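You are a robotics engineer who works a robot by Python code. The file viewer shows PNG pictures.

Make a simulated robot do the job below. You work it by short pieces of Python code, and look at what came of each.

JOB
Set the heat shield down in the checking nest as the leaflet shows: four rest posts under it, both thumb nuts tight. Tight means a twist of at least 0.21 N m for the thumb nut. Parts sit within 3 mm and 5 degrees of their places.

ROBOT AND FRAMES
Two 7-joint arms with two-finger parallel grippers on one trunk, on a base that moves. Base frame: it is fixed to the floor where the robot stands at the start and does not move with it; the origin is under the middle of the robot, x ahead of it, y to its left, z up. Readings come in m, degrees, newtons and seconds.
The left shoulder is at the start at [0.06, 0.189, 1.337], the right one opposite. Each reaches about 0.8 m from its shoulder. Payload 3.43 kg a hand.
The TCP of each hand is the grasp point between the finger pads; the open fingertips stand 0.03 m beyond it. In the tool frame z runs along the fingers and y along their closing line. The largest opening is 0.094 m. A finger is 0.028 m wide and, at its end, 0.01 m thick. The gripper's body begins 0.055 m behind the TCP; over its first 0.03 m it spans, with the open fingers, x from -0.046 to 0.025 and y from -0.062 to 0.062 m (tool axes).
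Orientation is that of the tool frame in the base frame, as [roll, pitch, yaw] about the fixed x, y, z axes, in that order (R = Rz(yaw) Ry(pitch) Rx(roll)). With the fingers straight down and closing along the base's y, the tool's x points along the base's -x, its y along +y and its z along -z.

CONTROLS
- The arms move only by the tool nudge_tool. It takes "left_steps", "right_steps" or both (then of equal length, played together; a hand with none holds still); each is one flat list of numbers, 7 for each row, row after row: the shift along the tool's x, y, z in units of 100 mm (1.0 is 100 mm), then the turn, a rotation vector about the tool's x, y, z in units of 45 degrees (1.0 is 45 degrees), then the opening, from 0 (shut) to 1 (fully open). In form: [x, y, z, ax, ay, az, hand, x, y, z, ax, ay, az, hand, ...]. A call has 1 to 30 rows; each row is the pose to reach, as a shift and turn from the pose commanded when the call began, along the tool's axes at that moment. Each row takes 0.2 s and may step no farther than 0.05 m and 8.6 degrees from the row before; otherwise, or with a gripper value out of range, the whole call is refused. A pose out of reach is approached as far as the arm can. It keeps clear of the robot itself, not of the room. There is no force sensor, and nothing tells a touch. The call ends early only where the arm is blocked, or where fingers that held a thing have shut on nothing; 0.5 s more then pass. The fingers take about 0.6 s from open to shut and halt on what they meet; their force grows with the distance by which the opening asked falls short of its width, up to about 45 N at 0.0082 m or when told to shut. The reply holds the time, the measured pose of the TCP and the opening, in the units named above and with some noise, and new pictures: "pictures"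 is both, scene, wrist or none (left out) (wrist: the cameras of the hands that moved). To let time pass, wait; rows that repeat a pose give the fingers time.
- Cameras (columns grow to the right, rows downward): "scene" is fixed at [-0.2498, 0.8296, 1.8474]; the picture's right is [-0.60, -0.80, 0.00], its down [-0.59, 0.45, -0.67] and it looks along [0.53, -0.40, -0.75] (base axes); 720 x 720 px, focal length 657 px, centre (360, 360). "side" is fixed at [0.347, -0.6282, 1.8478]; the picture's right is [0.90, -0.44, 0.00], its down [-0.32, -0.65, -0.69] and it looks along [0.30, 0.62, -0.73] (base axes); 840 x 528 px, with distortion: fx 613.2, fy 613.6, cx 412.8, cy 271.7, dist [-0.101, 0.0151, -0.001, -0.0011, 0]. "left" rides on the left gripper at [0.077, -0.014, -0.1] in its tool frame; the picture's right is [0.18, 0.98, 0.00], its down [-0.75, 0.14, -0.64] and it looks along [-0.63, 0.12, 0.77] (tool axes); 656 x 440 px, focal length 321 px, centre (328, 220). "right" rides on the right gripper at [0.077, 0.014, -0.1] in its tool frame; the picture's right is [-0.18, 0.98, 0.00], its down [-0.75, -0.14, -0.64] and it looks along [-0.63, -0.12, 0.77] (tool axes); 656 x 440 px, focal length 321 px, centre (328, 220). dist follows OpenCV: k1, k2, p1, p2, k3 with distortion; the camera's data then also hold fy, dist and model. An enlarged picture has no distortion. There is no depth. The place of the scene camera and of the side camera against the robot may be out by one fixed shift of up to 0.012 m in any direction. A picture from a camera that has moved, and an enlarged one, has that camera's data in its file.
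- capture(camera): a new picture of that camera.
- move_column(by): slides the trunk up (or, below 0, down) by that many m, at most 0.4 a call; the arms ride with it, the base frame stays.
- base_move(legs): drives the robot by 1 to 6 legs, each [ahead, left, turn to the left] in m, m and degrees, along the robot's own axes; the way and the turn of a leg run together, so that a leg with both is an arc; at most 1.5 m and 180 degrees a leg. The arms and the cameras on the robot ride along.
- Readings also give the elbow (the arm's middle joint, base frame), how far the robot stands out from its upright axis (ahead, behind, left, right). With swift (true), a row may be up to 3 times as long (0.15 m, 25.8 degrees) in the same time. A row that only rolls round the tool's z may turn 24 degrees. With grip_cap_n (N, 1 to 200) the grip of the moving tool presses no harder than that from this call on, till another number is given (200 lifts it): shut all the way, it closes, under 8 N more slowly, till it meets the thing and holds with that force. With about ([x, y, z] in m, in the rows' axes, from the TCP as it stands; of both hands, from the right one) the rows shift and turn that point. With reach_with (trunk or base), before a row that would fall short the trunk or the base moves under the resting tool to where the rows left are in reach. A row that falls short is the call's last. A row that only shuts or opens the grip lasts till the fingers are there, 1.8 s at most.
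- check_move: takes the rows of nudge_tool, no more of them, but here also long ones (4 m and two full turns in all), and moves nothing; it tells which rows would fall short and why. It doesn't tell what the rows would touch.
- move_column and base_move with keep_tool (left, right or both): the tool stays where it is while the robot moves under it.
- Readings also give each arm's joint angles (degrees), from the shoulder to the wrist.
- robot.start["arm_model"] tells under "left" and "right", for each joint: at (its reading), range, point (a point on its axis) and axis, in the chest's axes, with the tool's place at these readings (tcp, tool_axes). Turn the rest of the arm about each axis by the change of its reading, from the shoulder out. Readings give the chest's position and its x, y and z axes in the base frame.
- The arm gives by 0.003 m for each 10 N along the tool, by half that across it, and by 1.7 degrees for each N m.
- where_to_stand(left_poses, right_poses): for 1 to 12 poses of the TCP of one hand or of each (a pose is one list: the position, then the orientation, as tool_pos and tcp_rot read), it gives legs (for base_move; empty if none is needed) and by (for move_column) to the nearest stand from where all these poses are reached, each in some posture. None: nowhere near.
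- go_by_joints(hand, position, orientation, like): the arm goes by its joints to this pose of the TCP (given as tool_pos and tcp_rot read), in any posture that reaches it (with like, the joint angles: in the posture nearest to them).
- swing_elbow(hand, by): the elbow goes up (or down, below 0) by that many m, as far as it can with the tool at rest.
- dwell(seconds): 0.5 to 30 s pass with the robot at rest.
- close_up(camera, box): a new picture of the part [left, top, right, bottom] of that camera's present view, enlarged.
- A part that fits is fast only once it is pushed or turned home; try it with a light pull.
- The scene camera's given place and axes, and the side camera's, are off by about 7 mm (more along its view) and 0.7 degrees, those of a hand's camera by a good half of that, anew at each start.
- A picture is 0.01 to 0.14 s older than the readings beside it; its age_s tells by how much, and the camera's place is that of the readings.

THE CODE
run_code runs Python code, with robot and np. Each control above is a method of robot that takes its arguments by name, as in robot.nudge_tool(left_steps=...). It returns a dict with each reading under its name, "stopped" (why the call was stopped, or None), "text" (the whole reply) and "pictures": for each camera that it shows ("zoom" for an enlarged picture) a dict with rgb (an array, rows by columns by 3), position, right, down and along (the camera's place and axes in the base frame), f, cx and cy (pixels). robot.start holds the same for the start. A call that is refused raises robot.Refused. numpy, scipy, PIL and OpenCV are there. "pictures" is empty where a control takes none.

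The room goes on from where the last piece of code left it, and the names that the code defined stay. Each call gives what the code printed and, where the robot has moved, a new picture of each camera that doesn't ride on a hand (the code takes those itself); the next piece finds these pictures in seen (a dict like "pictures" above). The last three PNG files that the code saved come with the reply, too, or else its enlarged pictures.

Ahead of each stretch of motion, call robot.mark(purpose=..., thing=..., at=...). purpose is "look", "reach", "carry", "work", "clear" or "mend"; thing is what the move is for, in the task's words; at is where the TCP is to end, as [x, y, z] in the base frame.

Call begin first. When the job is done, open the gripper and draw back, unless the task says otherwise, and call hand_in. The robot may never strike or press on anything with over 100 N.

Request:
begin()

```text
The code runs in /workdir/runs/start0.
clock: 0.0
left_tool_pos: [0.3319, 0.2475, 1.1942]
left_tcp_rot: [180.0, 0.1, 180.0]
left_width: 0.0939
left_joint angles: [12.2, 5.4, 21.4, 124.7, 0.0, 28.5, -12.2]
left_elbow: [0.1758, 0.2175, 1.6199]
right_tool_pos: [0.2851, -0.027, 1.2485]
right_tcp_rot: [-180.0, -0.1, -180.0]
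right_width: 0.094
right_joint angles: [-35.7, -0.9, 17.0, 123.6, 0.0, 40.2, 35.7]
right_elbow: [0.1211, -0.1454, 1.6383]
trunk travel left (down, up): [-0.909, 0.081]
robot x, y, heading: [0.0018, -0.0027, 0.0]
stands out: [0.38, 0.23, 0.31, 0.28]
chest position: [0.001, 0.0013, 1.3354]
chest axes: [[1.0, 0.0, -0.0008], [0.0, 1.0, -0.0005], [0.0008, 0.0005, 1.0]]
at 0 s; pictures: scene, side
```

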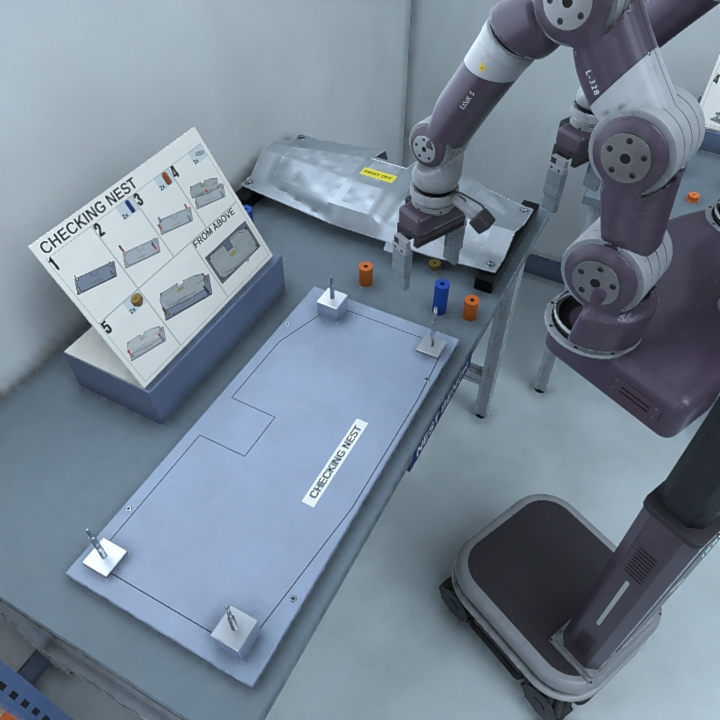

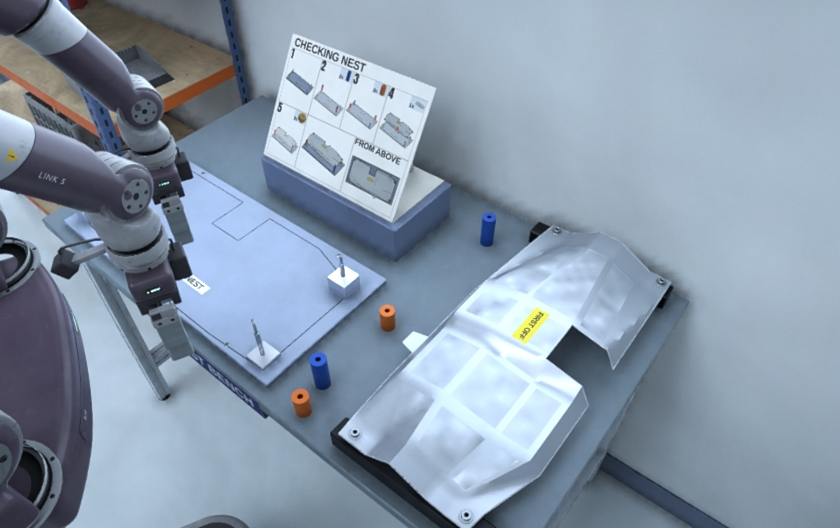

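```python
from PIL import Image
import json
def save(p,name):
    Image.fromarray(np.asarray(p['rgb']).astype(np.uint8)).save(name)
print(robot.start.keys())
print(robot.start['arm_model'])
print({k:{kk:vv for kk,vv in v.items() if kk!='rgb'} for k,v in robot.start['pictures'].items()})
r=robot.close_up(camera='scene',box=[20,120,290,390]); print(r['text']); save(r['pictures']['zoom'],'a.png')
r=robot.close_up(camera='side',box=[250,25,450,225]); save(r['pictures']['zoom'],'b.png'); print({k:v for k,v in r['pictures']['zoom'].items() if k!='rgb'}, r['pictures']['zoom']['rgb'].shape)
```

```text
dict_keys(['stopped', 'text', 'clock', 'left_tool_pos', 'left_tcp_rot', 'left_width', 'left_joint angles', 'left_elbow', 'right_tool_pos', 'right_tcp_rot', 'right_width', 'right_joint angles', 'right_elbow', 'trunk travel left (down, up)', 'robot x, y, heading', 'stands out', 'chest position', 'chest axes', 'pictures', 'arm_model'])
{'left': {'at': [12.22, 5.35, 21.44, 124.72, 0.0, 28.49, -12.22], 'range': [[-129.0, 129.0], [-18.0, 155.0], [-26.0, 95.0], [2.0, 147.0], [-164.0, 164.0], [-115.0, 55.0], [-172.0, 172.0]], 'point': [[0.0591, 0.1882, -0.0995], [0.059, 0.1881, 0.0005], [0.0733, 0.1912, 0.1586], [0.1734, 0.2128, 0.2848], [0.2436, 0.228, 0.2253], [0.3295, 0.2467, 0.0638], [0.3296, 0.2467, -0.0062]], 'axis': [[-0.0008, -0.0005, 1.0], [-0.2116, 0.9774, 0.0004], [-0.2116, 0.9774, 0.0004], [-0.2116, 0.9774, 0.0004], [-0.4669, -0.1014, 0.8785], [-0.2116, 0.9773, 0.0003], [-0.0008, -0.0005, 1.0]], 'slides': [False, False, False, False, False, False, False], 'tcp': [0.3297, 0.2468, -0.1412], 'tool_axes': [[-1.0, 0.0001, -0.0008], [0.0001, 1.0, 0.0005], [0.0008, 0.0005, -1.0]]}, 'right': {'at': [-35.7, -0.86, 17.05, 123.63, 0.0, 40.19, 35.7], 'range': [[-129.0, 129.0], [-18.0, 155.0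], [-26.0, 95.0], [2.0, 147.0], [-164.0, 164.0], [-115.0, 55.0], [-172.0, 172.0]], 'point': [[0.0591, -0.1895, -0.0997], [0.059, -0.1895, 0.0003], [0.0569, -0.191, 0.1591], [0.1198, -0.1458, 0.302], [0.1867, -0.0978, 0.2583], [0.2832, -0.0284, 0.1179], [0.2833, -0.0284, 0.0479]], 'axis': [[0.0008, 0.0005, -1.0], [-0.5835, 0.8121, 0.0], [-0.5835, 0.8121, 0.0], [-0.5835, 0.8121, 0.0], [0.5246, 0.3769, -0.7634], [-0.5835, 0.8121, 0.0], [0.0007, 0.0005, -1.0]], 'slides': [False, False, False, False, False, False, False], 'tcp': [0.2834, -0.0283, -0.0871], 'tool_axes': [[-1.0, 0.0, -0.0007], [0.0, 1.0, 0.0005], [0.0007, 0.0005, -1.0]]}}
{'scene': {'position': array([-0.2498,  0.8296,  1.8474]), 'right': array([-0.6045, -0.7966,  0.    ]), 'down': array([-0.5949,  0.4514, -0.665 ]), 'along': array([ 0.5298, -0.402 , -0.7468]), 'f': 656.7, 'cx': 360.0, 'cy': 360.0, 'age_s': 0.078}, 'right': {'position': array([ 0.2084, -0.0117,  1.3497]), 'right': array([ 0.1835,  0.983 , -0.0036]), 'down': array([ 0.7548, -0.1386,  0.6412]), 'along': array([ 0.6298, -0.1203, -0.7675]), 'f': 320.9, 'cx': 328.0, 'cy': 220.0, 'age_s': 0.033}, 'left': {'position': array([0.2545, 0.234 , 1.2933]), 'right': array([-1.836e-01,  9.830e-01,  3.000e-04]), 'down': array([0.7543, 0.1407, 0.6413]), 'along': array([ 0.6304,  0.118 , -0.7673]), 'f': 320.9, 'cx': 328.0, 'cy': 220.0, 'age_s': 0.051}, 'side': {'position': array([ 0.347 , -0.6282,  1.8478]), 'right': array([ 0.8977, -0.4407,  0.    ]), 'down': array([-0.3197, -0.6512, -0.6883]), 'along': array([ 0.3033,  0.6179, -0.7254]), 'f': 613.2, 'cx': 412.8, 'cy': 271.7, 'fy': 613.6, 'dist': array([-0.101 ,  0.0151, -0.001 , -0.0011,  0.    ]), 'model': 'radial', 'age_s': 0.103}}
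2.67 times; it has an f, cx and cy of its own
{'position': array([ 0.347 , -0.6282,  1.8478]), 'right': array([ 0.8977, -0.4407,  0.    ]), 'down': array([-0.3197, -0.6512, -0.6883]), 'along': array([ 0.3033,  0.6179, -0.7254]), 'f': 1570.8, 'cx': 584.4, 'cy': 645.5, 'age_s': 0.103} (526, 840, 3)
at 0 s; pictures: a.png, b.png
```

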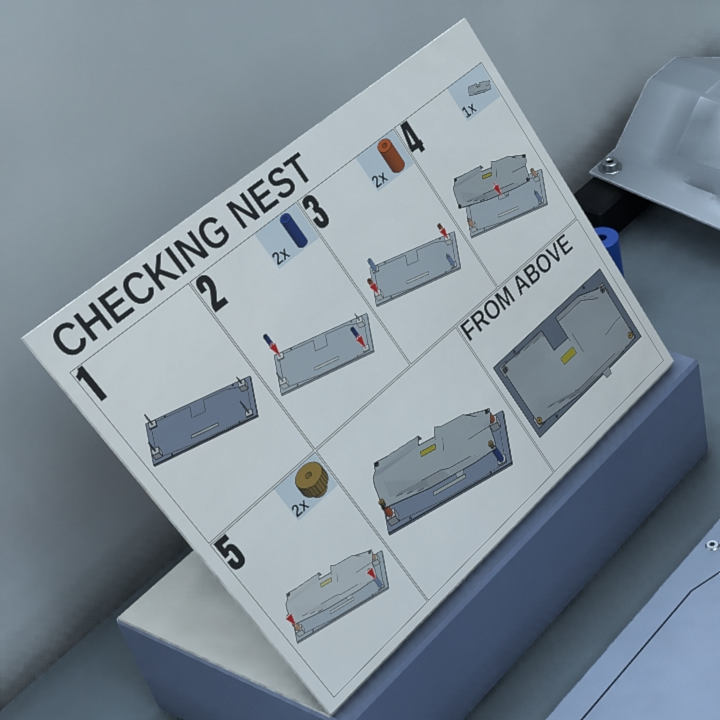

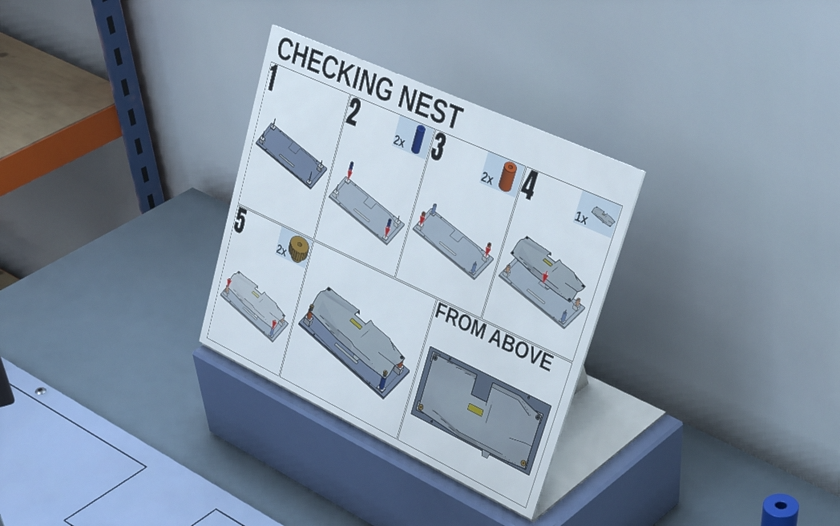

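```python
def zoom(cam,box,name):
    r=robot.close_up(camera=cam,box=box); p=r['pictures']['zoom']; save(p,name); return p
z=zoom('scene',[110,160,230,280],'a.png')
z=zoom('scene',[150,210,270,330],'b.png')
z=zoom('scene',[95,265,215,385],'c.png')
```

```text
at 0 s; pictures: a.png, b.png, c.png
```

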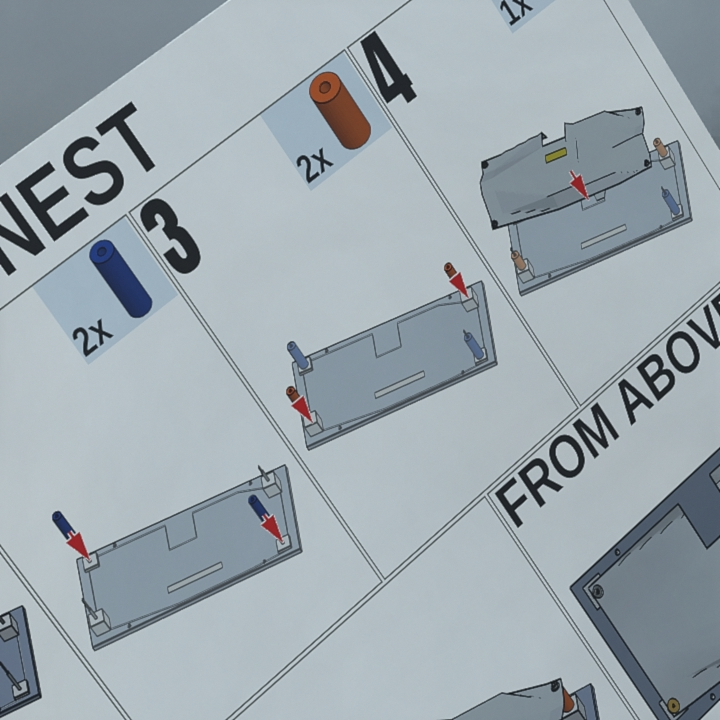

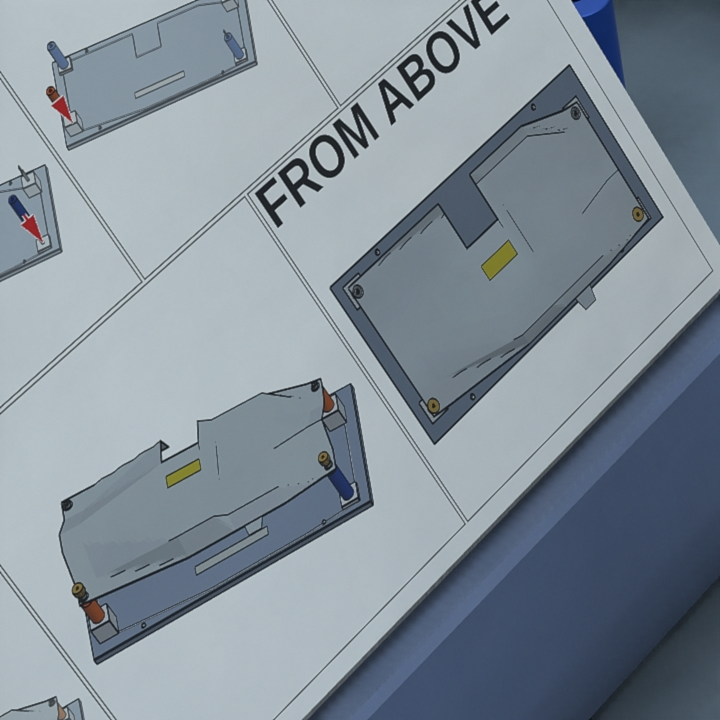

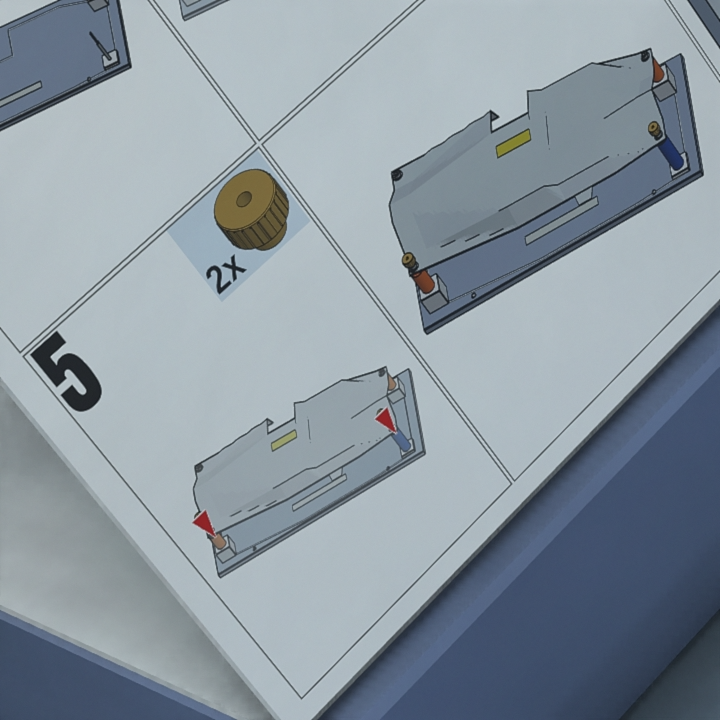

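```python
save(robot.start['pictures']['left'],'a.png');save(robot.start['pictures']['right'],'b.png')
z=zoom('scene',[300,180,540,380],'c.png')
```

```text
at 0 s; pictures: a.png, b.png, c.png
```

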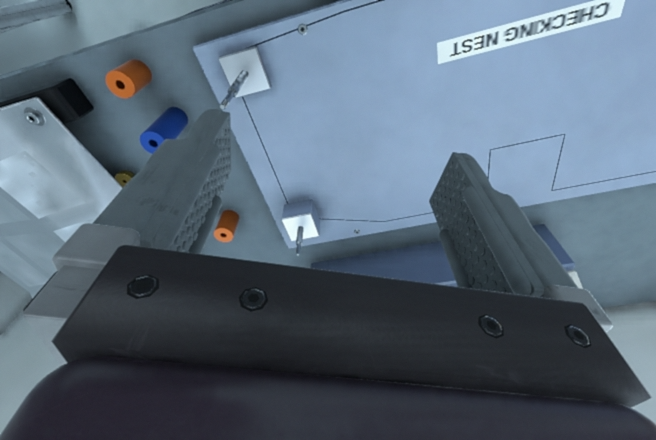

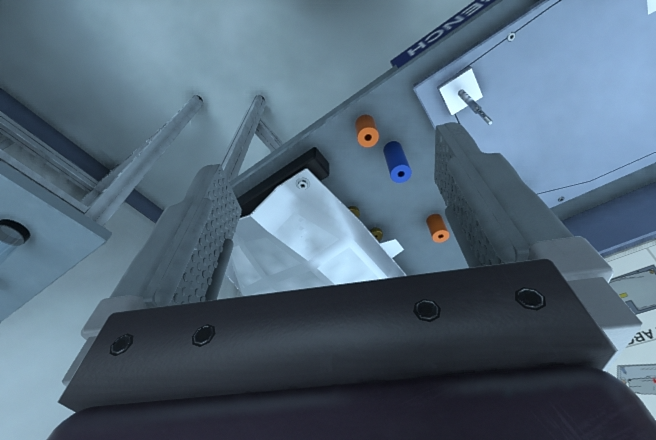

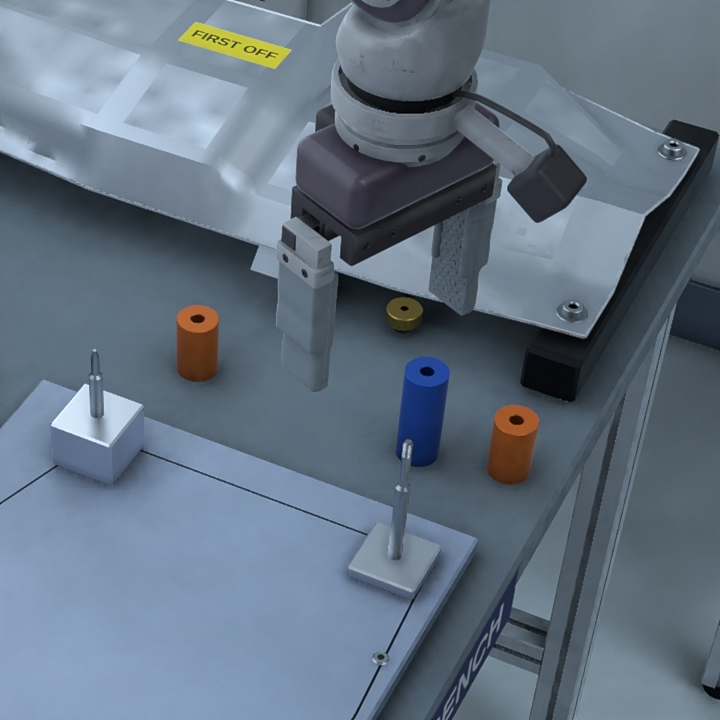

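```python
import cv2
from scipy.spatial.transform import Rotation as Rot
from scipy.optimize import least_squares
def ray(p,u,v):
    if 'dist' in p and p.get('dist') is not None:
        K=np.array([[p['f'],0,p['cx']],[0,p.get('fy',p['f']),p['cy']],[0,0,1]])
        x,y=cv2.undistortPoints(np.array([[[u,v]]],float),K,np.array(p['dist']))[0,0]
    else:
        x=(u-p['cx'])/p['f'];y=(v-p['cy'])/p['f']
    d=np.array(p['along'])+x*np.array(p['right'])+y*np.array(p['down'])
    return np.array(p['position']),d/np.linalg.norm(d)
def tri(*obs):
    A=np.zeros((3,3));b=np.zeros(3);rs=[ray(*o) for o in obs]
    for o,d in rs:
        M=np.eye(3)-np.outer(d,d);A+=M;b+=M@o
    X=np.linalg.solve(A,b)
    return X,[round(float(np.linalg.norm(np.cross(X-o,d))),4) for o,d in rs]
def onz(p,u,v,z):
    o,d=ray(p,u,v);return o+d*(z-o[2])/d[2]
def proj(p,X):
    X=np.array(X)-p['position'];z=X@p['along']
    x=X@p['right']/z;y=X@p['down']/z
    if p.get('dist') is not None:
        k1,k2,p1,p2,k3=p['dist'];r2=x*x+y*y;s=1+k1*r2+k2*r2*r2+k3*r2**3
        x,y=x*s+2*p1*x*y+p2*(r2+2*x*x),y*s+p1*(r2+2*y*y)+2*p2*x*y
    return np.array([p['cx']+p['f']*x,p['cy']+p.get('fy',p['f'])*y]).T
np.set_printoptions(precision=4,suppress=True,linewidth=160)
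Z={}
Z['sc_R']=zoom('scene',[300,250,490,380],'a.png')
Z['si_R']=zoom('side',[220,240,420,430],'b.png')
Z['sc_L']=zoom('scene',[60,490,300,700],'c.png')
```

```text
at 0 s; pictures: a.png, b.png, c.png
```

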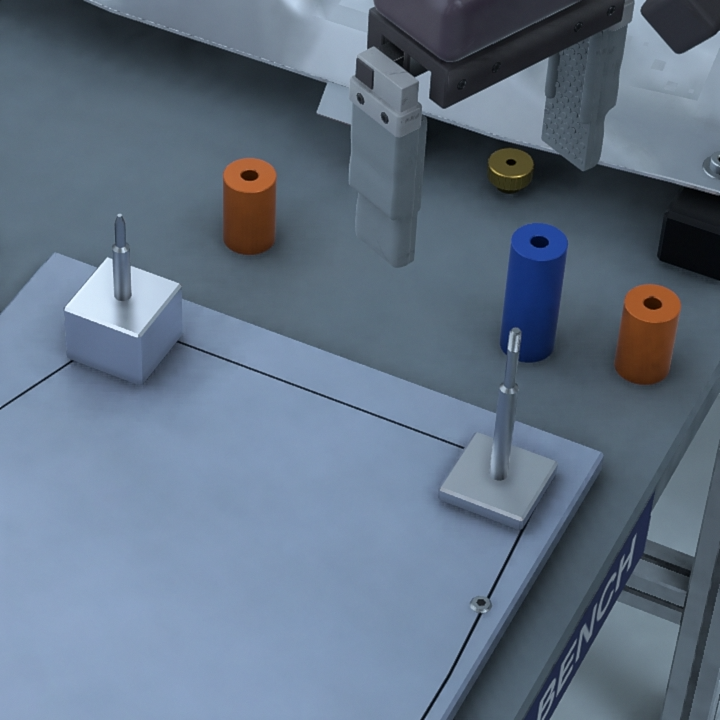

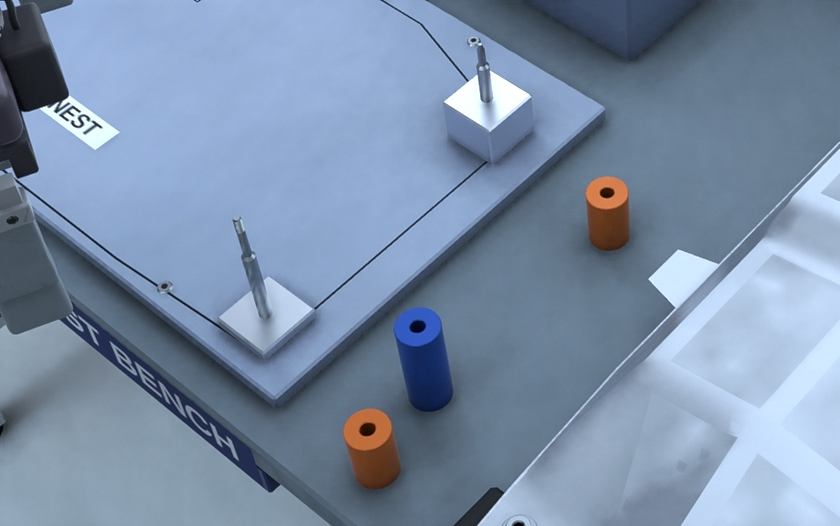

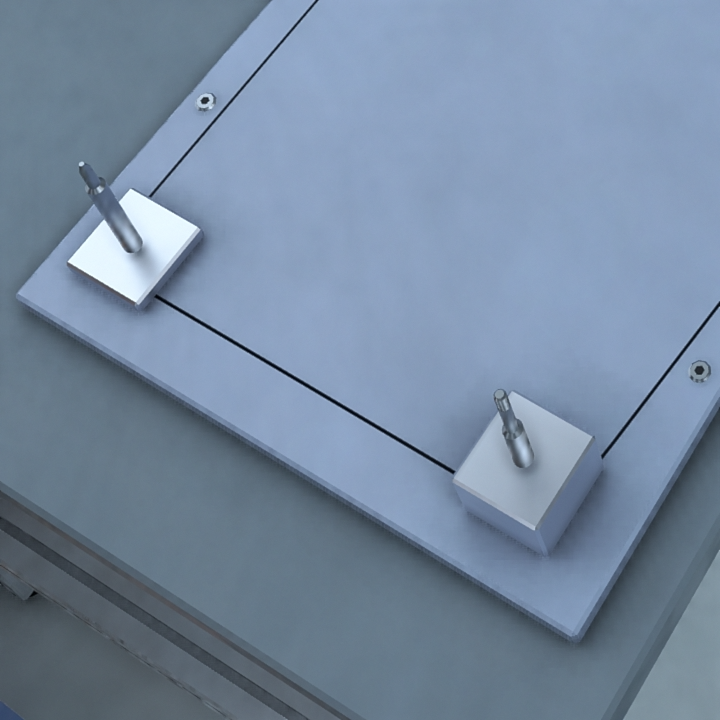

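```python
Z['l0']=zoom('left',[90,10,390,270],'a.png')
Z['r0']=zoom('right',[280,20,580,260],'b.png')
Z['si_S']=zoom('side',[320,190,700,528],'c.png')
for k in Z: print(k,{kk:vv for kk,vv in Z[k].items() if kk!='rgb'},Z[k]['rgb'].shape)
```

```text
sc_R {'position': array([-0.2498,  0.8296,  1.8474]), 'right': array([-0.6045, -0.7966,  0.    ]), 'down': array([-0.5949,  0.4514, -0.665 ]), 'along': array([ 0.5298, -0.402 , -0.7468]), 'f': 2488.4, 'cx': 227.4, 'cy': 530.5, 'age_s': 0.078} (720, 720, 3)
si_R {'position': array([ 0.347 , -0.6282,  1.8478]), 'right': array([ 0.8977, -0.4407,  0.    ]), 'down': array([-0.3197, -0.6512, -0.6883]), 'along': array([ 0.3033,  0.6179, -0.7254]), 'f': 1671.4, 'cx': 677.0, 'cy': 86.8, 'age_s': 0.103} (526, 840, 3)
sc_L {'position': array([-0.2498,  0.8296,  1.8474]), 'right': array([-0.6045, -0.7966,  0.    ]), 'down': array([-0.5949,  0.4514, -0.665 ]), 'along': array([ 0.5298, -0.402 , -0.7468]), 'f': 1970.0, 'cx': 900.0, 'cy': -345.0, 'age_s': 0.078} (720, 720, 3)
l0 {'position': array([0.2545, 0.234 , 1.2933]), 'right': array([-0.1836,  0.983 ,  0.0003]), 'down': array([0.7543, 0.1407, 0.6413]), 'along': array([ 0.6304,  0.118 , -0.7673]), 'f': 543.0, 'cx': 476.9, 'cy': 355.4, 'age_s': 0.051} (440, 656, 3)
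r0 {'position': array([ 0.2084, -0.0117,  1.3497]), 'right': array([ 0.1835,  0.983 , -0.0036]), 'down': array([ 0.7548, -0.1386,  0.6412]), 'along': array([ 0.6298, -0.1203, -0.7675]), 'f': 588.2, 'cx': 141.0, 'cy': 366.7, 'age_s': 0.033} (440, 656, 3)
si_S {'position': array([ 0.347 , -0.6282,  1.8478]), 'right': array([ 0.8977, -0.4407,  0.    ]), 'down': array([-0.3197, -0.6512, -0.6883]), 'along': array([ 0.3033,  0.6179, -0.7254]), 'f': 917.7, 'cx': 265.9, 'cy': 124.9, 'age_s': 0.103} (526, 840, 3)
at 0 s; pictures: a.png, b.png, c.png
```

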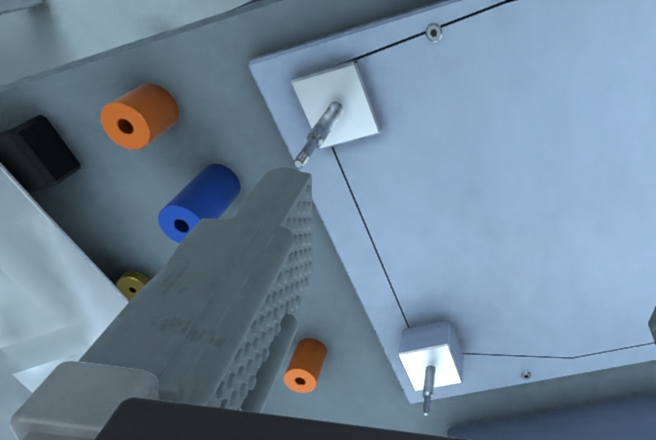

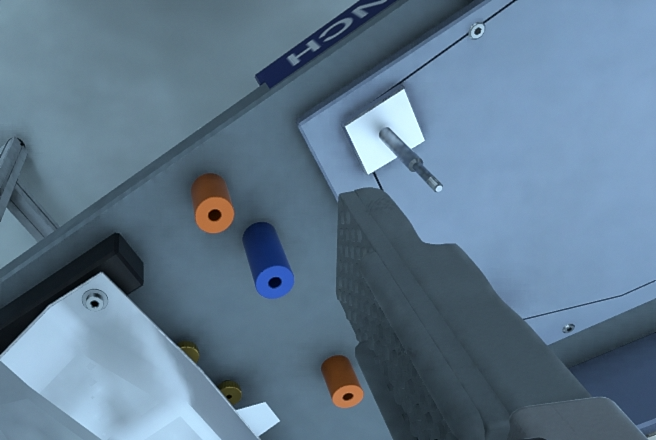

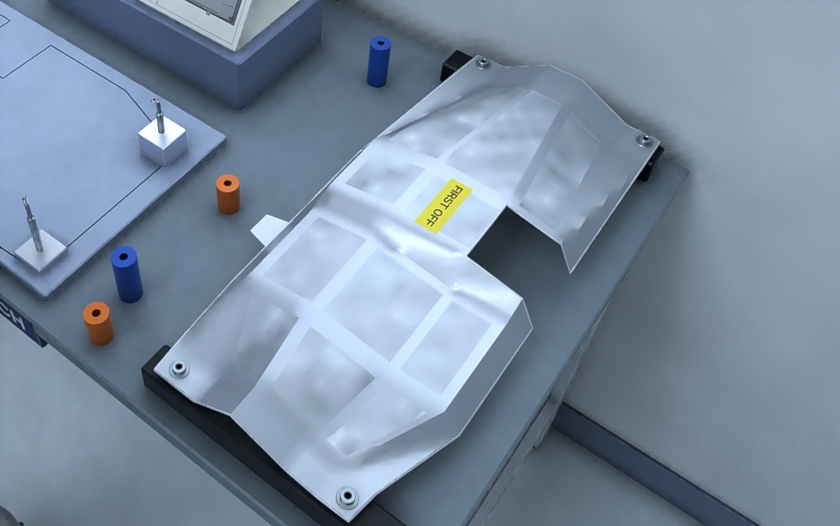

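```python
O={
 'oA':[('sc_R',652,303),('si_R',367.5,429),('l0',125,126),('r0',214,215)],
 'bA':[('sc_R',539.5,241.5),('si_R',417.5,326.5),('l0',181.5,226),('r0',274.5,282)],
 'oB':[('sc_R',249,175),('si_R',607,192.5),('l0',300.5,381),('r0',347.5,397)],
 'pNR_tip':[('sc_R',515,330),('si_R',237,219),('l0',299,163.5),('r0',438.5,188.5)],
 'pFR_tip':[('sc_R',119.5,215),('si_R',479,43),('l0',426,414)],
 'scrNR':[('sc_R',480.5,603.5),('si_R',165,287),('l0',433.5,33),('r0',477,31)],
 'scrFR':[('si_R',473.5,40),('l0',526,375),('r0',569,328)],
 'cornNR':[('sc_R',603,454),('si_R',275,399),('l0',249,62),('r0',298,124)],
}
for k,v in O.items():
    print(k,*tri(*[(Z[c],u,w) for c,u,w in v]), '| fixed', tri(*[(Z[c],u,w) for c,u,w in v[:2]])[0], '| hands', tri(*[(Z[c],u,w) for c,u,w in v[-2:]]))
Z['sc_S']=zoom('scene',[230,90,550,320],'a.png')
Z['si_S1']=zoom('side',[320,380,540,528],'b.png')
Z['si_S2']=zoom('side',[470,200,690,380],'c.png')
```

```text
oA [0.4305 0.0064 0.8791] [0.0044, 0.0036, 0.0053, 0.0079] | fixed [0.4294 0.0086 0.8753] | hands (array([0.4278, 0.0073, 0.8899]), [0.0056, 0.0056])
bA [0.4855 0.049  0.9106] [0.0041, 0.0046, 0.003, 0.0085] | fixed [0.4835 0.0503 0.9062] | hands (array([0.4836, 0.0496, 0.9198]), [0.0049, 0.0049])
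oB [0.6602 0.1243 0.8817] [0.0052, 0.0054, 0.001, 0.0103] | fixed [0.6577 0.1242 0.8762] | hands (array([0.6645, 0.1249, 0.8844]), [0.0053, 0.0053])
pNR_tip [0.3981 0.1511 0.9635] [0.0017, 0.0055, 0.0031, 0.0081] | fixed [0.397  0.1505 0.9602] | hands (array([0.3959, 0.1514, 0.9738]), [0.0047, 0.0047])
pFR_tip [0.6111 0.2519 0.9461] [0.0014, 0.0034, 0.0048] | fixed [0.6101 0.2505 0.944 ] | hands (array([0.6119, 0.2523, 0.9461]), [0.0041, 0.0041])
scrNR [0.3371 0.2158 0.8449] [0.0025, 0.0053, 0.0056, 0.0068] | fixed [0.3375 0.2133 0.8431] | hands (array([0.3355, 0.2161, 0.854 ]), [0.0055, 0.0055])
scrFR [0.64   0.3577 0.8473] [0.0074, 0.0036, 0.0073] | fixed [0.6396 0.3601 0.8408] | hands (array([0.6474, 0.3627, 0.8436]), [0.0042, 0.0042])
cornNR [0.3821 0.0846 0.8407] [0.0023, 0.0032, 0.0058, 0.007] | fixed [0.3819 0.0848 0.8388] | hands (array([0.3797, 0.0852, 0.8505]), [0.0059, 0.0059])
at 0 s; pictures: a.png, b.png, c.png
```

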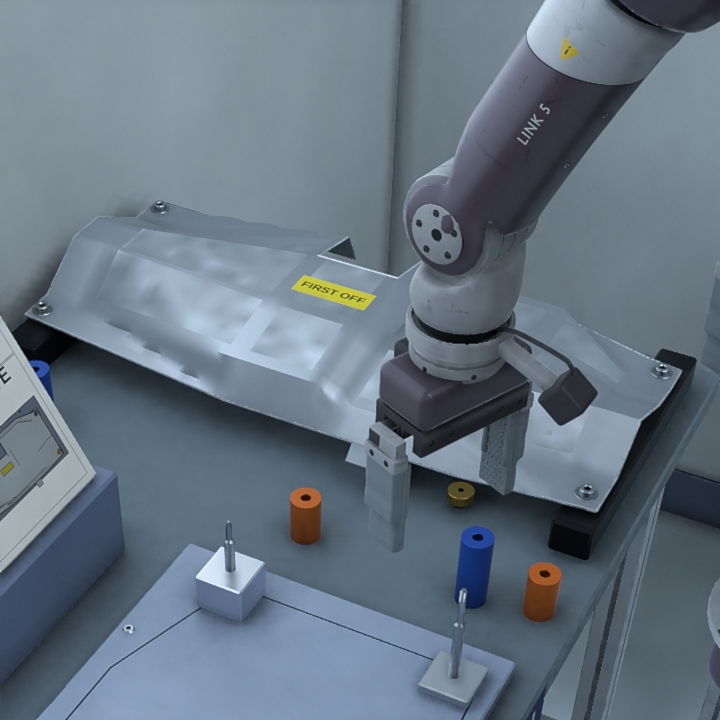

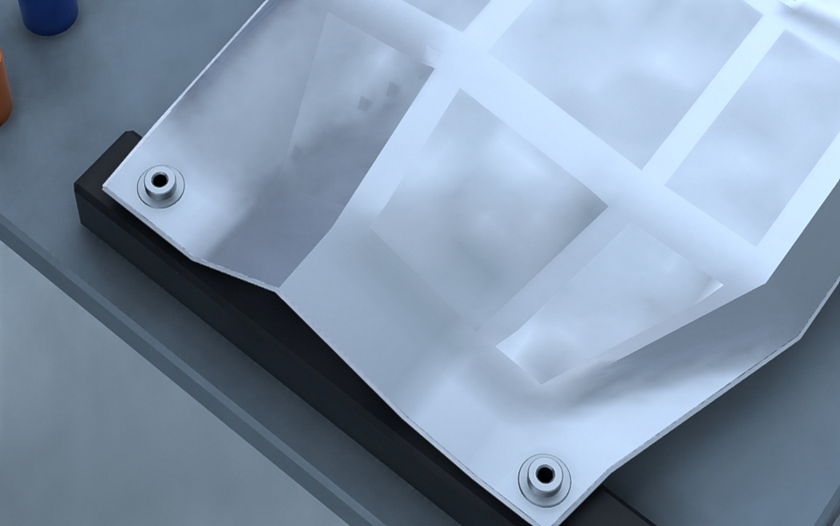

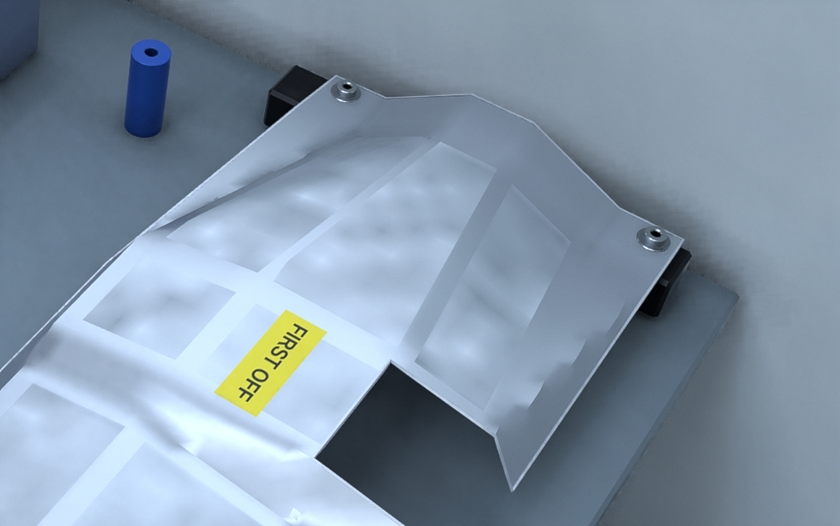

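```python
Z['sc0']=robot.start['pictures']['scene'];Z['si0']=robot.start['pictures']['side'];Z['L0']=robot.start['pictures']['left'];Z['R0']=robot.start['pictures']['right']
O.update({
 'hNR':[('sc_S',587,488.5),('si_S1',160,180),('r0',94,300)],
 'hFR':[('sc_S',661.5,367.5),('si_S1',544.5,473.5)],
 'hNL':[('sc_S',42,304),('si_S2',347,86)],
 'hFL':[('sc_S',159.5,204),('si_S2',656.5,233.5)],
 'bB':[('sc_S',37,367),('si_S2',150.5,52)],
 'notchL':[('sc_S',319,255),('si_S2',391,361)],
 'notchL2':[('sc_S',349,237),('si_S2',495,435)],
 'notchL3':[('sc_S',355,259),('si_S2',513,490)],
 'notchR':[('sc_S',400,276),('si_S2',315,458)],
 'shNR':[('sc_S',597,513),('si_S1',104,187),('r0',102,272)],
 'shNL':[('sc_S',25,315),('si_S2',336,75)],
 'tabL':[('sc_R',317,113),('si_R',678,250),('r0',280,420)],
 'tabR':[('si_R',649,279),('r0',266,402)],
 'nut1':[('sc_R',511,162),('l0',132,290)],
})
for k,v in list(O.items())[8:]:
    print(k,*tri(*[(Z[c],u,w) for c,u,w in v]))
print('NL tip',onz(Z['sc_L'],501,394,0.960),'FL tip',onz(Z['sc_L'],82,165,0.944))
print('NL base',onz(Z['sc_L'],525,459,0.885),'FL base',onz(Z['sc_L'],134,246,0.85))
for n,(u,v) in dict(a=(278,257),b=(282,290),c=(163,423),d=(65,352),e=(78,383)).items(): print(n,onz(Z['sc0'],u,v,0.825))
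print('leaflet top R',tri((Z['sc0'],194,127),(Z['si0'],437,88)),'top L',tri((Z['sc0'],28,247),(Z['si0'],294,34)), 'bot R',tri((Z['sc0'],272,257),(Z['si0'],391,223)),'botL',tri((Z['sc0'],145,388),(Z['si0'],263,154)))
print('table edge',onz(Z['sc0'],266,719,0.825),onz(Z['sc0'],550,215,0.825),onz(Z['si0'],689,300,0.825),onz(Z['si0'],45,222,0.825))
```

```text
hNR [ 0.4937 -0.1094  0.8851] [0.0043, 0.0042, 0.007]
hFR [ 0.5929 -0.3223  0.8785] [0.0005, 0.0005]
hNL [1.1089 0.1637 0.8858] [0.0026, 0.0026]
hFL [ 1.2209 -0.0721  0.8826] [0.0049, 0.0049]
bB [0.9717 0.2471 0.911 ] [0.0015, 0.0015]
notchL [ 0.9407 -0.1095  0.9302] [0.0028, 0.0028]
notchL2 [ 0.975  -0.1807  0.9124] [0.0039, 0.0039]
notchL3 [ 0.9864 -0.2011  0.8696] [0.0034, 0.0034]
notchR [ 0.8489 -0.1534  0.932 ] [0.0028, 0.0028]
shNR [ 0.4676 -0.097   0.8785] [0.0051, 0.0043, 0.0084]
shNL [1.1144 0.185  0.8775] [0.0033, 0.0033]
tabL [0.6844 0.0526 0.8796] [0.0062, 0.0049, 0.0103]
tabR [0.6514 0.0344 0.8893] [0.0068, 0.0068]
nut1 [ 0.6272 -0.0638  0.8126] [0.0006, 0.0006]
NL tip [0.1324 0.7661 0.96  ] FL tip [0.3664 0.8745 0.944 ]
NL base [0.1302 0.7671 0.885 ] FL base [0.3682 0.8751 0.85  ]
a [0.8619 0.2355 0.825 ]
b [0.7561 0.2919 0.825 ]
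c [0.5752 0.6786 0.825 ]
d [0.8693 0.7609 0.825 ]
e [0.7706 0.771  0.825 ]
leaflet top R (array([0.8916, 0.3698, 1.1975]), [0.0023, 0.0023]) top L (array([0.7098, 0.7504, 1.1983]), [0.0017, 0.0017]) bot R (array([0.7528, 0.308 , 0.9319]), [0.0005, 0.0005]) botL (array([0.571 , 0.6858, 0.9373]), [0.003, 0.003])
table edge [0.0183 0.7917 0.825 ] [ 0.5788 -0.418   0.825 ] [ 1.294  -0.1101  0.825 ] [-0.0022  0.821   0.825 ]
at 0 s; pictures: none, as the robot has not moved
```

```python
Z['sc_B']=zoom('scene',[400,330,720,720],'a.png')
Z['sc_c']=zoom('scene',[425,190,545,310],'b.png')
Z['si_B']=zoom('side',[0,160,420,528],'c.png')
print('legs',onz(Z['sc0'],482,416,0),onz(Z['sc0'],540,391,0),onz(Z['si0'],165,398,0),onz(Z['R0'],259,97,0),onz(Z['R0'],197,98,0))
for i in range(4):
    r=robot.capture(camera='left'); print(r['text'], r['pictures']['left']['position'], r['pictures']['left']['along'], r.keys())
```

```text
legs [ 0.5935 -0.3464  0.    ] [ 0.5479 -0.5925  0.    ] [ 0.0623  0.7789 -0.    ] [ 0.6097 -0.383   0.    ] [ 0.5665 -0.6384  0.    ]
taken [0.2545 0.234  1.2933] [ 0.6304  0.118  -0.7673] dict_keys(['stopped', 'text', 'taken', 'pictures'])
taken [0.2545 0.234  1.2933] [ 0.6304  0.118  -0.7673] dict_keys(['stopped', 'text', 'taken', 'pictures'])
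taken [0.2545 0.234  1.2933] [ 0.6304  0.118  -0.7673] dict_keys(['stopped', 'text', 'taken', 'pictures'])
taken [0.2545 0.234  1.2933] [ 0.6304  0.118  -0.7673] dict_keys(['stopped', 'text', 'taken', 'pictures'])
at 0 s; pictures: a.png, b.png, c.png
```

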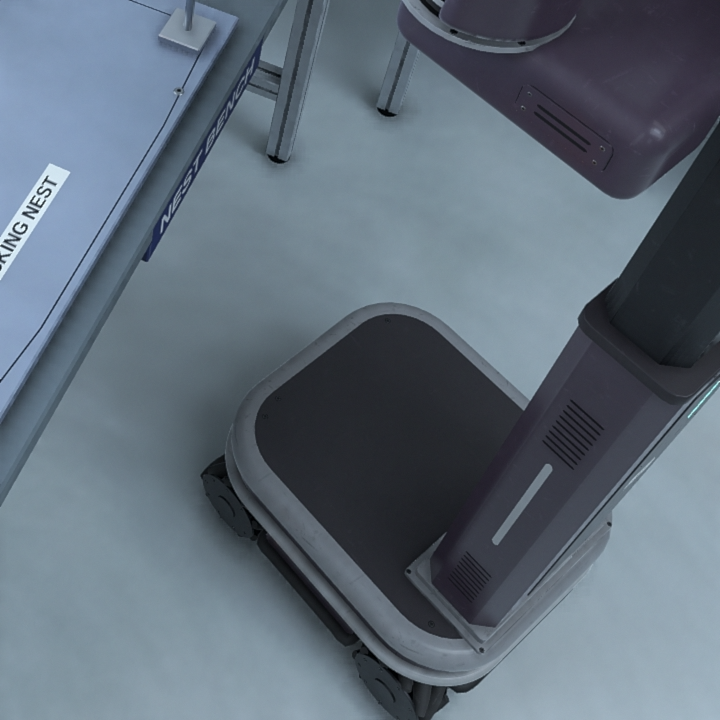

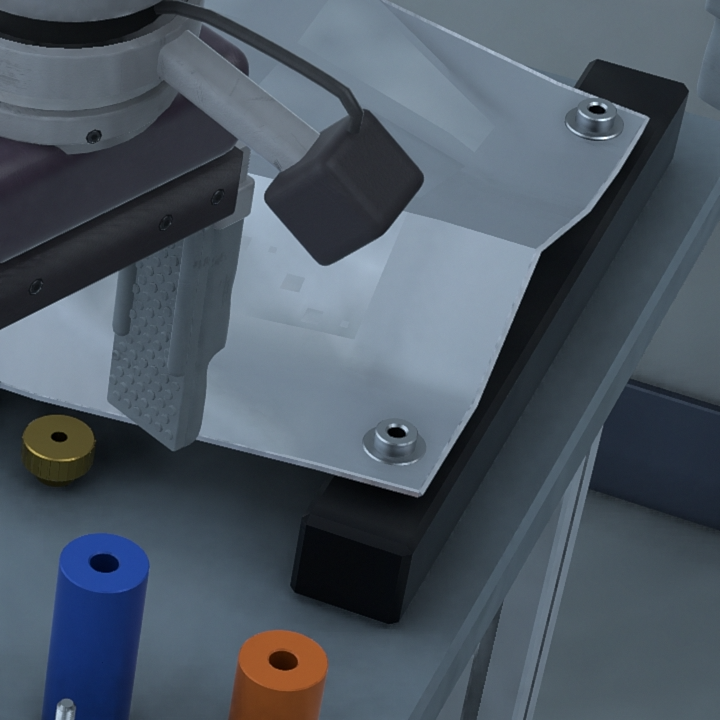

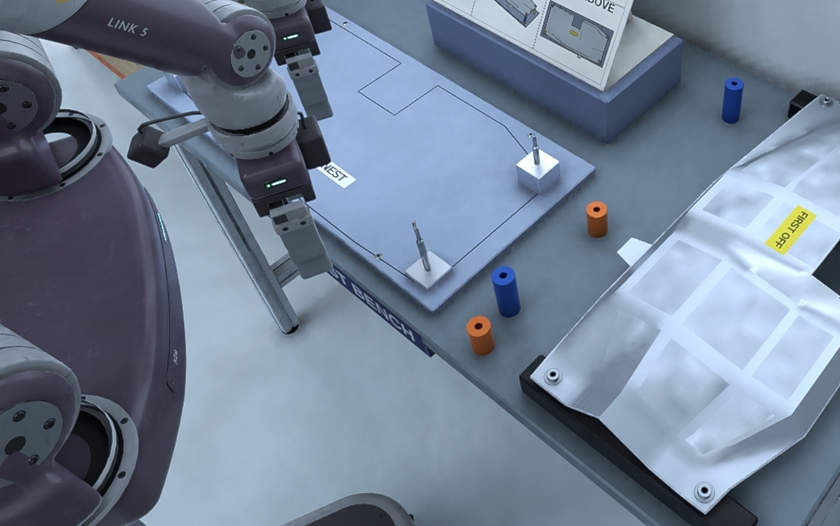

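```python
p=Z['sc_B']
for h in (0.15,0.2,0.25):
    print(h,[onz(p,u,v,h)[:2].round(3).tolist() for u,v in [(300,350),(470,352),(300,550),(405,570),(446,533),(482,655),(433,560),(436,580),(478,625)]])
print('wheels',[onz(p,u,v,0.06)[:2].round(3).tolist() for u,v in [(225,508),(382,688)]])
print('base corner side', onz(Z['si_B'],385,495,0.2))
for h in (0.7,0.8,0.9,1.0):
    print(h,[onz(p,u,v,h)[:2].round(3).tolist() for u,v in [(582,310),(615,280),(600,340),(680,390),(700,380)]])
for h in (1.1,1.15,1.2,1.24):
    print('chest',h,[onz(Z['si_B'],u,v,h)[:2].round(3).tolist() for u,v in [(110,125),(165,215),(186,320),(175,440),(150,510),(75,130),(85,455)]],[onz(p,u,v,h)[:2].round(3).tolist() for u,v in [(402,35),(620,198)]])
th=np.radians(24.6);U=np.array([np.cos(th),np.sin(th),0]);W=np.array([-np.sin(th),np.cos(th),0])
def uw(X): X=np.array(X);return np.array([X@U-0.35,X@W,X[2]])
def xy(u,w,z): return (u+0.35)*U+w*W+np.array([0,0,z])
for k,v in O.items(): print(k,uw(tri(*[(Z[c],a,b) for c,a,b in v])[0]))
print('legs',uw([0.6,-0.36,0]),uw([0.0623,0.7789,0]),'NL',uw([0.1324,0.7661,.96]),'FL',uw([0.3664,0.8745,.944]))
print('edge',uw(onz(Z['si_B'],435,345,0.828)),uw(onz(Z['si_B'],650,520,0.828)),uw(onz(Z['sc_B'],0,495,0.828)),uw(onz(Z['sc_B'],278,0,0.828)))
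```

```text
0.15 [[0.242, -0.017], [0.082, -0.223], [0.025, 0.198], [-0.08, 0.104], [-0.08, 0.021], [-0.214, 0.105], [-0.094, 0.063], [-0.114, 0.08], [-0.186, 0.08]]
0.2 [[0.228, 0.008], [0.072, -0.192], [0.017, 0.217], [-0.085, 0.125], [-0.085, 0.044], [-0.215, 0.127], [-0.099, 0.086], [-0.118, 0.102], [-0.188, 0.102]]
0.25 [[0.213, 0.033], [0.062, -0.161], [0.009, 0.236], [-0.09, 0.146], [-0.09, 0.068], [-0.216, 0.148], [-0.103, 0.108], [-0.122, 0.124], [-0.19, 0.124]]
wheels [[0.151, 0.21], [-0.157, 0.207]]
base corner side [0.1907 0.1612 0.2   ]
0.7 [[-0.066, -0.016], [-0.064, -0.075], [-0.099, -0.001], [-0.183, -0.019], [-0.189, -0.045]]
0.8 [[-0.082, 0.058], [-0.081, 0.004], [-0.112, 0.071], [-0.189, 0.055], [-0.194, 0.032]]
0.9 [[-0.098, 0.131], [-0.097, 0.082], [-0.125, 0.143], [-0.195, 0.129], [-0.2, 0.108]]
1.0 [[-0.114, 0.205], [-0.113, 0.161], [-0.139, 0.216], [-0.2, 0.203], [-0.205, 0.184]]
chest 1.1 [[0.078, 0.358], [0.128, 0.166], [0.135, 0.003], [0.112, -0.132], [0.085, -0.191], [0.037, 0.368], [0.035, -0.11]] [[0.123, 0.182], [-0.088, 0.177]]
chest 1.15 [[0.096, 0.292], [0.143, 0.112], [0.149, -0.039], [0.127, -0.165], [0.103, -0.22], [0.058, 0.302], [0.056, -0.145]] [[0.098, 0.225], [-0.099, 0.221]]
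chest 1.2 [[0.114, 0.226], [0.157, 0.059], [0.163, -0.081], [0.143, -0.198], [0.12, -0.249], [0.078, 0.235], [0.077, -0.18]] [[0.073, 0.269], [-0.11, 0.265]]
chest 1.24 [[0.128, 0.174], [0.169, 0.017], [0.175, -0.115], [0.156, -0.225], [0.134, -0.273], [0.095, 0.182], [0.093, -0.207]] [[0.053, 0.303], [-0.119, 0.3]]
oA [ 0.0441 -0.1734  0.8791]
bA [ 0.1118 -0.1576  0.9106]
oB [ 0.302  -0.1618  0.8817]
pNR_tip [ 0.0749 -0.0283  0.9635]
pFR_tip [ 0.3105 -0.0254  0.9461]
scrNR [0.0463 0.0559 0.8449]
scrFR [0.3808 0.0588 0.8473]
cornNR [ 0.0326 -0.0822  0.8407]
hNR [ 0.0533 -0.305   0.8851]
hFR [ 0.0549 -0.5399  0.8785]
hNL [ 0.7264 -0.3128  0.8858]
hFL [ 0.73   -0.5738  0.8826]
bB [ 0.6364 -0.1798  0.911 ]
notchL [ 0.4597 -0.4912  0.9302]
notchL2 [ 0.4613 -0.5701  0.9124]
notchL3 [ 0.4632 -0.5935  0.8696]
notchR [ 0.358  -0.4928  0.932 ]
shNR [ 0.0348 -0.2828  0.8785]
shNL [ 0.7402 -0.2957  0.8775]
tabL [ 0.2942 -0.2371  0.8796]
tabR [ 0.2566 -0.2399  0.8893]
nut1 [ 0.1937 -0.3191  0.8126]
legs [ 0.0457 -0.5771  0.    ] [0.0309 0.6823 0.    ] NL [0.0893 0.6415 0.96  ] FL [0.3472 0.6426 0.944 ]
edge [-0.0017 -0.1202  0.828 ] [ 0.0019 -0.5015  0.828 ] [0.0021 0.5221 0.828 ] [ 0.0082 -0.1419  0.828 ]
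at 0 s; pictures: none, as the robot has not moved
```

```python
for k,p in Z.items():
    p['cam']={'sc':'scene','si':'side','l0':'left','L0':'left','r0':'right','R0':'right'}[k[:2]]; p['view']=p['cam']+'0'
CAMS=['scene','side','left','right']; CAL={c:np.zeros(6) for c in CAMS}; VW={}; P={}
def ortho(p):
    R=np.array([p['right'],p['down'],p['along']]).T;u,s,vt=np.linalg.svd(R);return u@vt
def cor(p,cal=None,vw=None):
    d=(CAL if cal is None else cal)[p['cam']]+(VW if vw is None else vw).get(p['view'],0)
    R=ortho(p);R2=R@Rot.from_rotvec(d[3:]).as_matrix()
    q=dict(p);q['position']=p['position']+R@d[:3];q['right'],q['down'],q['along']=R2.T;return q
def C(k): return cor(Z[k])
EXTRA=[]  # functions of (points, cal) giving residuals
def BA(verbose=True):
    names=[k for k in O if len(O[k])>=2]
    views=sorted({Z[o[0]]['view'] for k in names for o in O[k] if Z[o[0]]['cam'] in('left','right')})
    X0=[P[k] if k in P else tri(*[(C(o[0]),o[1],o[2]) for o in O[k]])[0] for k in names]
    x0=np.concatenate([CAL[c] for c in CAMS]+[VW.get(v,np.zeros(6)) for v in views]+X0)
    by={}
    for i,k in enumerate(names):
        for o in O[k]: by.setdefault(o[0],[]).append((i,o[1],o[2],o[3] if len(o)>3 else 1.0))
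    by={k:np.array(v) for k,v in by.items()}
    def un(x):
        cal={c:x[6*i:6*i+6] for i,c in enumerate(CAMS)};vw={v:x[24+6*i:30+6*i] for i,v in enumerate(views)}
        return cal,vw,x[24+6*len(views):].reshape(-1,3)
    def f(x,det=False):
        cal,vw,X=un(x);r=[];D={}
        for k,a in by.items():
            e=proj(cor(Z[k],cal,vw),X[a[:,0].astype(int)])-a[:,1:3]; D[k]=e
            e=e/a[:,3:4]; n=np.linalg.norm(e,axis=1,keepdims=True); r.append((e/(1+(n/2.5)**2)**.25).ravel())
        if det: return D
        for c in CAMS:
            s=np.array([.007,.007,.011]+[np.radians(.45)]*3) if c in('scene','side') else np.array([.0025,.0025,.004]+[np.radians(.3)]*3)
            r.append(cal[c]/s)
        for v in views: r.append(vw[v]/np.array([.0004]*3+[np.radians(.08)]*3))
        pts=dict(zip(names,X))
        for g in EXTRA: r.append(np.atleast_1d(g(pts,cal)))
        return np.concatenate(r)
    s=least_squares(f,x0,x_scale=0.001);cal,vw,X=un(s.x)
    CAL.update(cal);VW.update(vw);P.update(zip(names,X))
    sd=np.sqrt(np.diag(np.linalg.inv(s.jac.T@s.jac)));sc,_,sX=un(sd)
    if verbose:
        print('cost',round(s.cost,1),'n',len(s.fun)-len(s.x))
        for c in CAMS: print(c,(cal[c][:3]*1e3).round(1),np.degrees(cal[c][3:]).round(2),'+-',(sc[c][:3]*1e3).round(1),np.degrees(sc[c][3:]).round(2))
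        for k,e in f(s.x,True).items():
            for i,ee in zip(by[k][:,0].astype(int),e):
                if np.linalg.norm(ee)>2.5: print('  resid',k,names[i],ee.round(1))
        for k,x,sx in zip(names,X,sX):
            if verbose is True or k in verbose: print(k,x,'uw',uw(x)[:2],(sx*1e3).round(1))
O['nut1'].append(('r0',187,355,3))
BA()
```

```text
cost 14.4 n 58
scene [  3.7  -0.9 -16.1] [ 0.33  0.03 -0.24] +- [4.5 4.6 7.4] [0.2  0.2  0.19]
side [-3.2 -7.2  2.4] [ 0.2  -0.13  0.39] +- [4.9 4.3 6.2] [0.21 0.22 0.19]
left [-2.2  1.6  2.9] [-0.22 -0.2  -0.16] +- [2.  2.  2.8] [0.22 0.21 0.19]
right [ 0.8 -2.3 -0.2] [0.33 0.17 0.12] +- [2.1 2.  2.8] [0.21 0.21 0.19]
oA [0.4245 0.01   0.8975] uw [ 0.0402 -0.1676] [3.  2.5 4.2]
bA [0.4786 0.0514 0.9275] uw [ 0.1066 -0.1525] [3.2 2.4 4. ]
oB [0.6515 0.125  0.8969] uw [ 0.2944 -0.1575] [4.2 2.6 4.4]
pNR_tip [0.3932 0.1511 0.9798] uw [ 0.0704 -0.0263] [2.8 2.2 3.7]
pFR_tip [0.6052 0.2505 0.9626] uw [ 0.3046 -0.0242] [3.9 2.6 4. ]
scrNR [0.3337 0.2142 0.8637] uw [0.0426 0.0558] [2.8 2.5 4.4]
scrFR [0.6313 0.3535 0.8625] uw [0.3712 0.0586] [4.4 3.4 5.2]
cornNR [0.3772 0.0862 0.8606] uw [ 0.0289 -0.0786] [2.9 2.4 4.4]
hNR [ 0.485  -0.1045  0.9047] uw [ 0.0475 -0.2969] [3.3 2.8 4.3]
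hFR [ 0.5841 -0.3172  0.905 ] uw [ 0.049  -0.5316] [3.9 3.9 4.8]
hNL [1.0996 0.1647 0.9051] uw [ 0.7184 -0.308 ] [7.3 3.5 5.3]
hFL [ 1.2083 -0.0694  0.904 ] uw [ 0.7197 -0.5661] [8.3 4.  5.6]
bB [0.9643 0.2476 0.9295] uw [ 0.6298 -0.1763] [6.3 3.4 4.8]
notchL [ 0.9302 -0.1071  0.9522] uw [ 0.4512 -0.4846] [6.  3.4 4.7]
notchL2 [ 0.9634 -0.1772  0.9357] uw [ 0.4522 -0.5622] [6.3 3.7 4.9]
notchL3 [ 0.9741 -0.1973  0.8937] uw [ 0.4535 -0.5849] [6.5 3.9 5.3]
notchR [ 0.8392 -0.1506  0.9549] uw [ 0.3503 -0.4862] [5.4 3.4 4.6]
shNR [ 0.4593 -0.0922  0.8986] uw [ 0.0292 -0.2751] [3.2 2.8 4.3]
shNL [1.1053 0.186  0.8968] uw [ 0.7324 -0.291 ] [7.4 3.6 5.3]
tabL [0.6752 0.0543 0.8949] uw [ 0.2865 -0.2317] [4.3 2.7 4.5]
tabR [0.6456 0.0409 0.894 ] uw [ 0.254  -0.2316] [4.2 2.8 4.7]
nut1 [ 0.591  -0.0334  0.8686] uw [ 0.1735 -0.2764] [5.  4.  5.9]
at 0 s; pictures: none, as the robot has not moved
```

```python
S=dict(robot.start)
def pose(h,s=None):
    s=S if s is None else s
    return np.array(s[h+'_tool_pos'],float),Rot.from_euler('xyz',s[h+'_tcp_rot'],degrees=True).as_matrix()
def snap(cam,key,box=None,at=None,size=None,view=None):
    if at is not None:
        base=robot.capture(camera=cam)['pictures'][cam];base['cam']=cam;base['view']='x'
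        u,v=proj(cor(base),at);H,Wd=base['rgb'].shape[:2];a=size/2;b=size/2*H/Wd
        u=min(max(u,a),Wd-a);v=min(max(v,b),H-b);box=[u-a,v-b,u+a,v+b]
    p=robot.close_up(camera=cam,box=[int(round(b)) for b in box])['pictures']['zoom'] if box is not None else robot.capture(camera=cam)['pictures'][cam]
    p['cam']=cam;p['view']=view or (cam+'0' if cam in('scene','side') or S['clock']==0 else cam+str(S['clock']));Z[key]=p;return p
def show(key,name,pts=(),lines=(),scale=1,crop=None,gamma=1):
    im=np.ascontiguousarray(Z[key]['rgb']).astype(np.uint8);c=C(key);o=np.zeros(2)
    if gamma!=1: im=(255*(im/255.)**gamma).astype(np.uint8)
    if crop is not None: im=im[crop[1]:crop[3],crop[0]:crop[2]];o=np.array(crop[:2])
    im=cv2.resize(im,None,fx=scale,fy=scale,interpolation=cv2.INTER_CUBIC) if scale!=1 else im.copy()
    T=lambda X:np.round(((proj(c,X)-o)*scale-0.5)*16).astype(np.int32)
    for X in pts: cv2.circle(im,tuple(int(a) for a in T(X)),40,(255,0,0),1,cv2.LINE_AA,4)
    for L in lines: cv2.polylines(im,[T(np.array(L))],False,(0,255,0),1,cv2.LINE_AA,4)
    Image.fromarray(im).save(name)
def fingers(h):
    p,R=pose(h);w=S[h+'_width']/2;L=[]
    for s in(1,-1):
        L.append([p+R@np.array(q) for q in [(-.014,s*w,-.03),(-.014,s*w,.03),(.014,s*w,.03),(.014,s*w,-.03)]])
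        L.append([p+R@np.array(q) for q in [(-.014,s*w,.03),(-.014,s*(w+.01),.03),(.014,s*(w+.01),.03),(.014,s*w,.03)]])
    return L
snap('scene','sc_fl',at=pose('left')[0],size=120);show('sc_fl','a.png',lines=fingers('left'))
snap('side','si_f',at=(pose('left')[0]+pose('right')[0])/2-[0,0.03,0],size=300);show('si_f','b.png',lines=fingers('left')+fingers('right'),scale=2,crop=[220,0,620,526])
snap('scene','sc_fr',at=pose('right')[0],size=120);show('sc_fr','c.png',lines=fingers('right'))
```

```text
at 0 s; pictures: a.png, b.png, c.png
```

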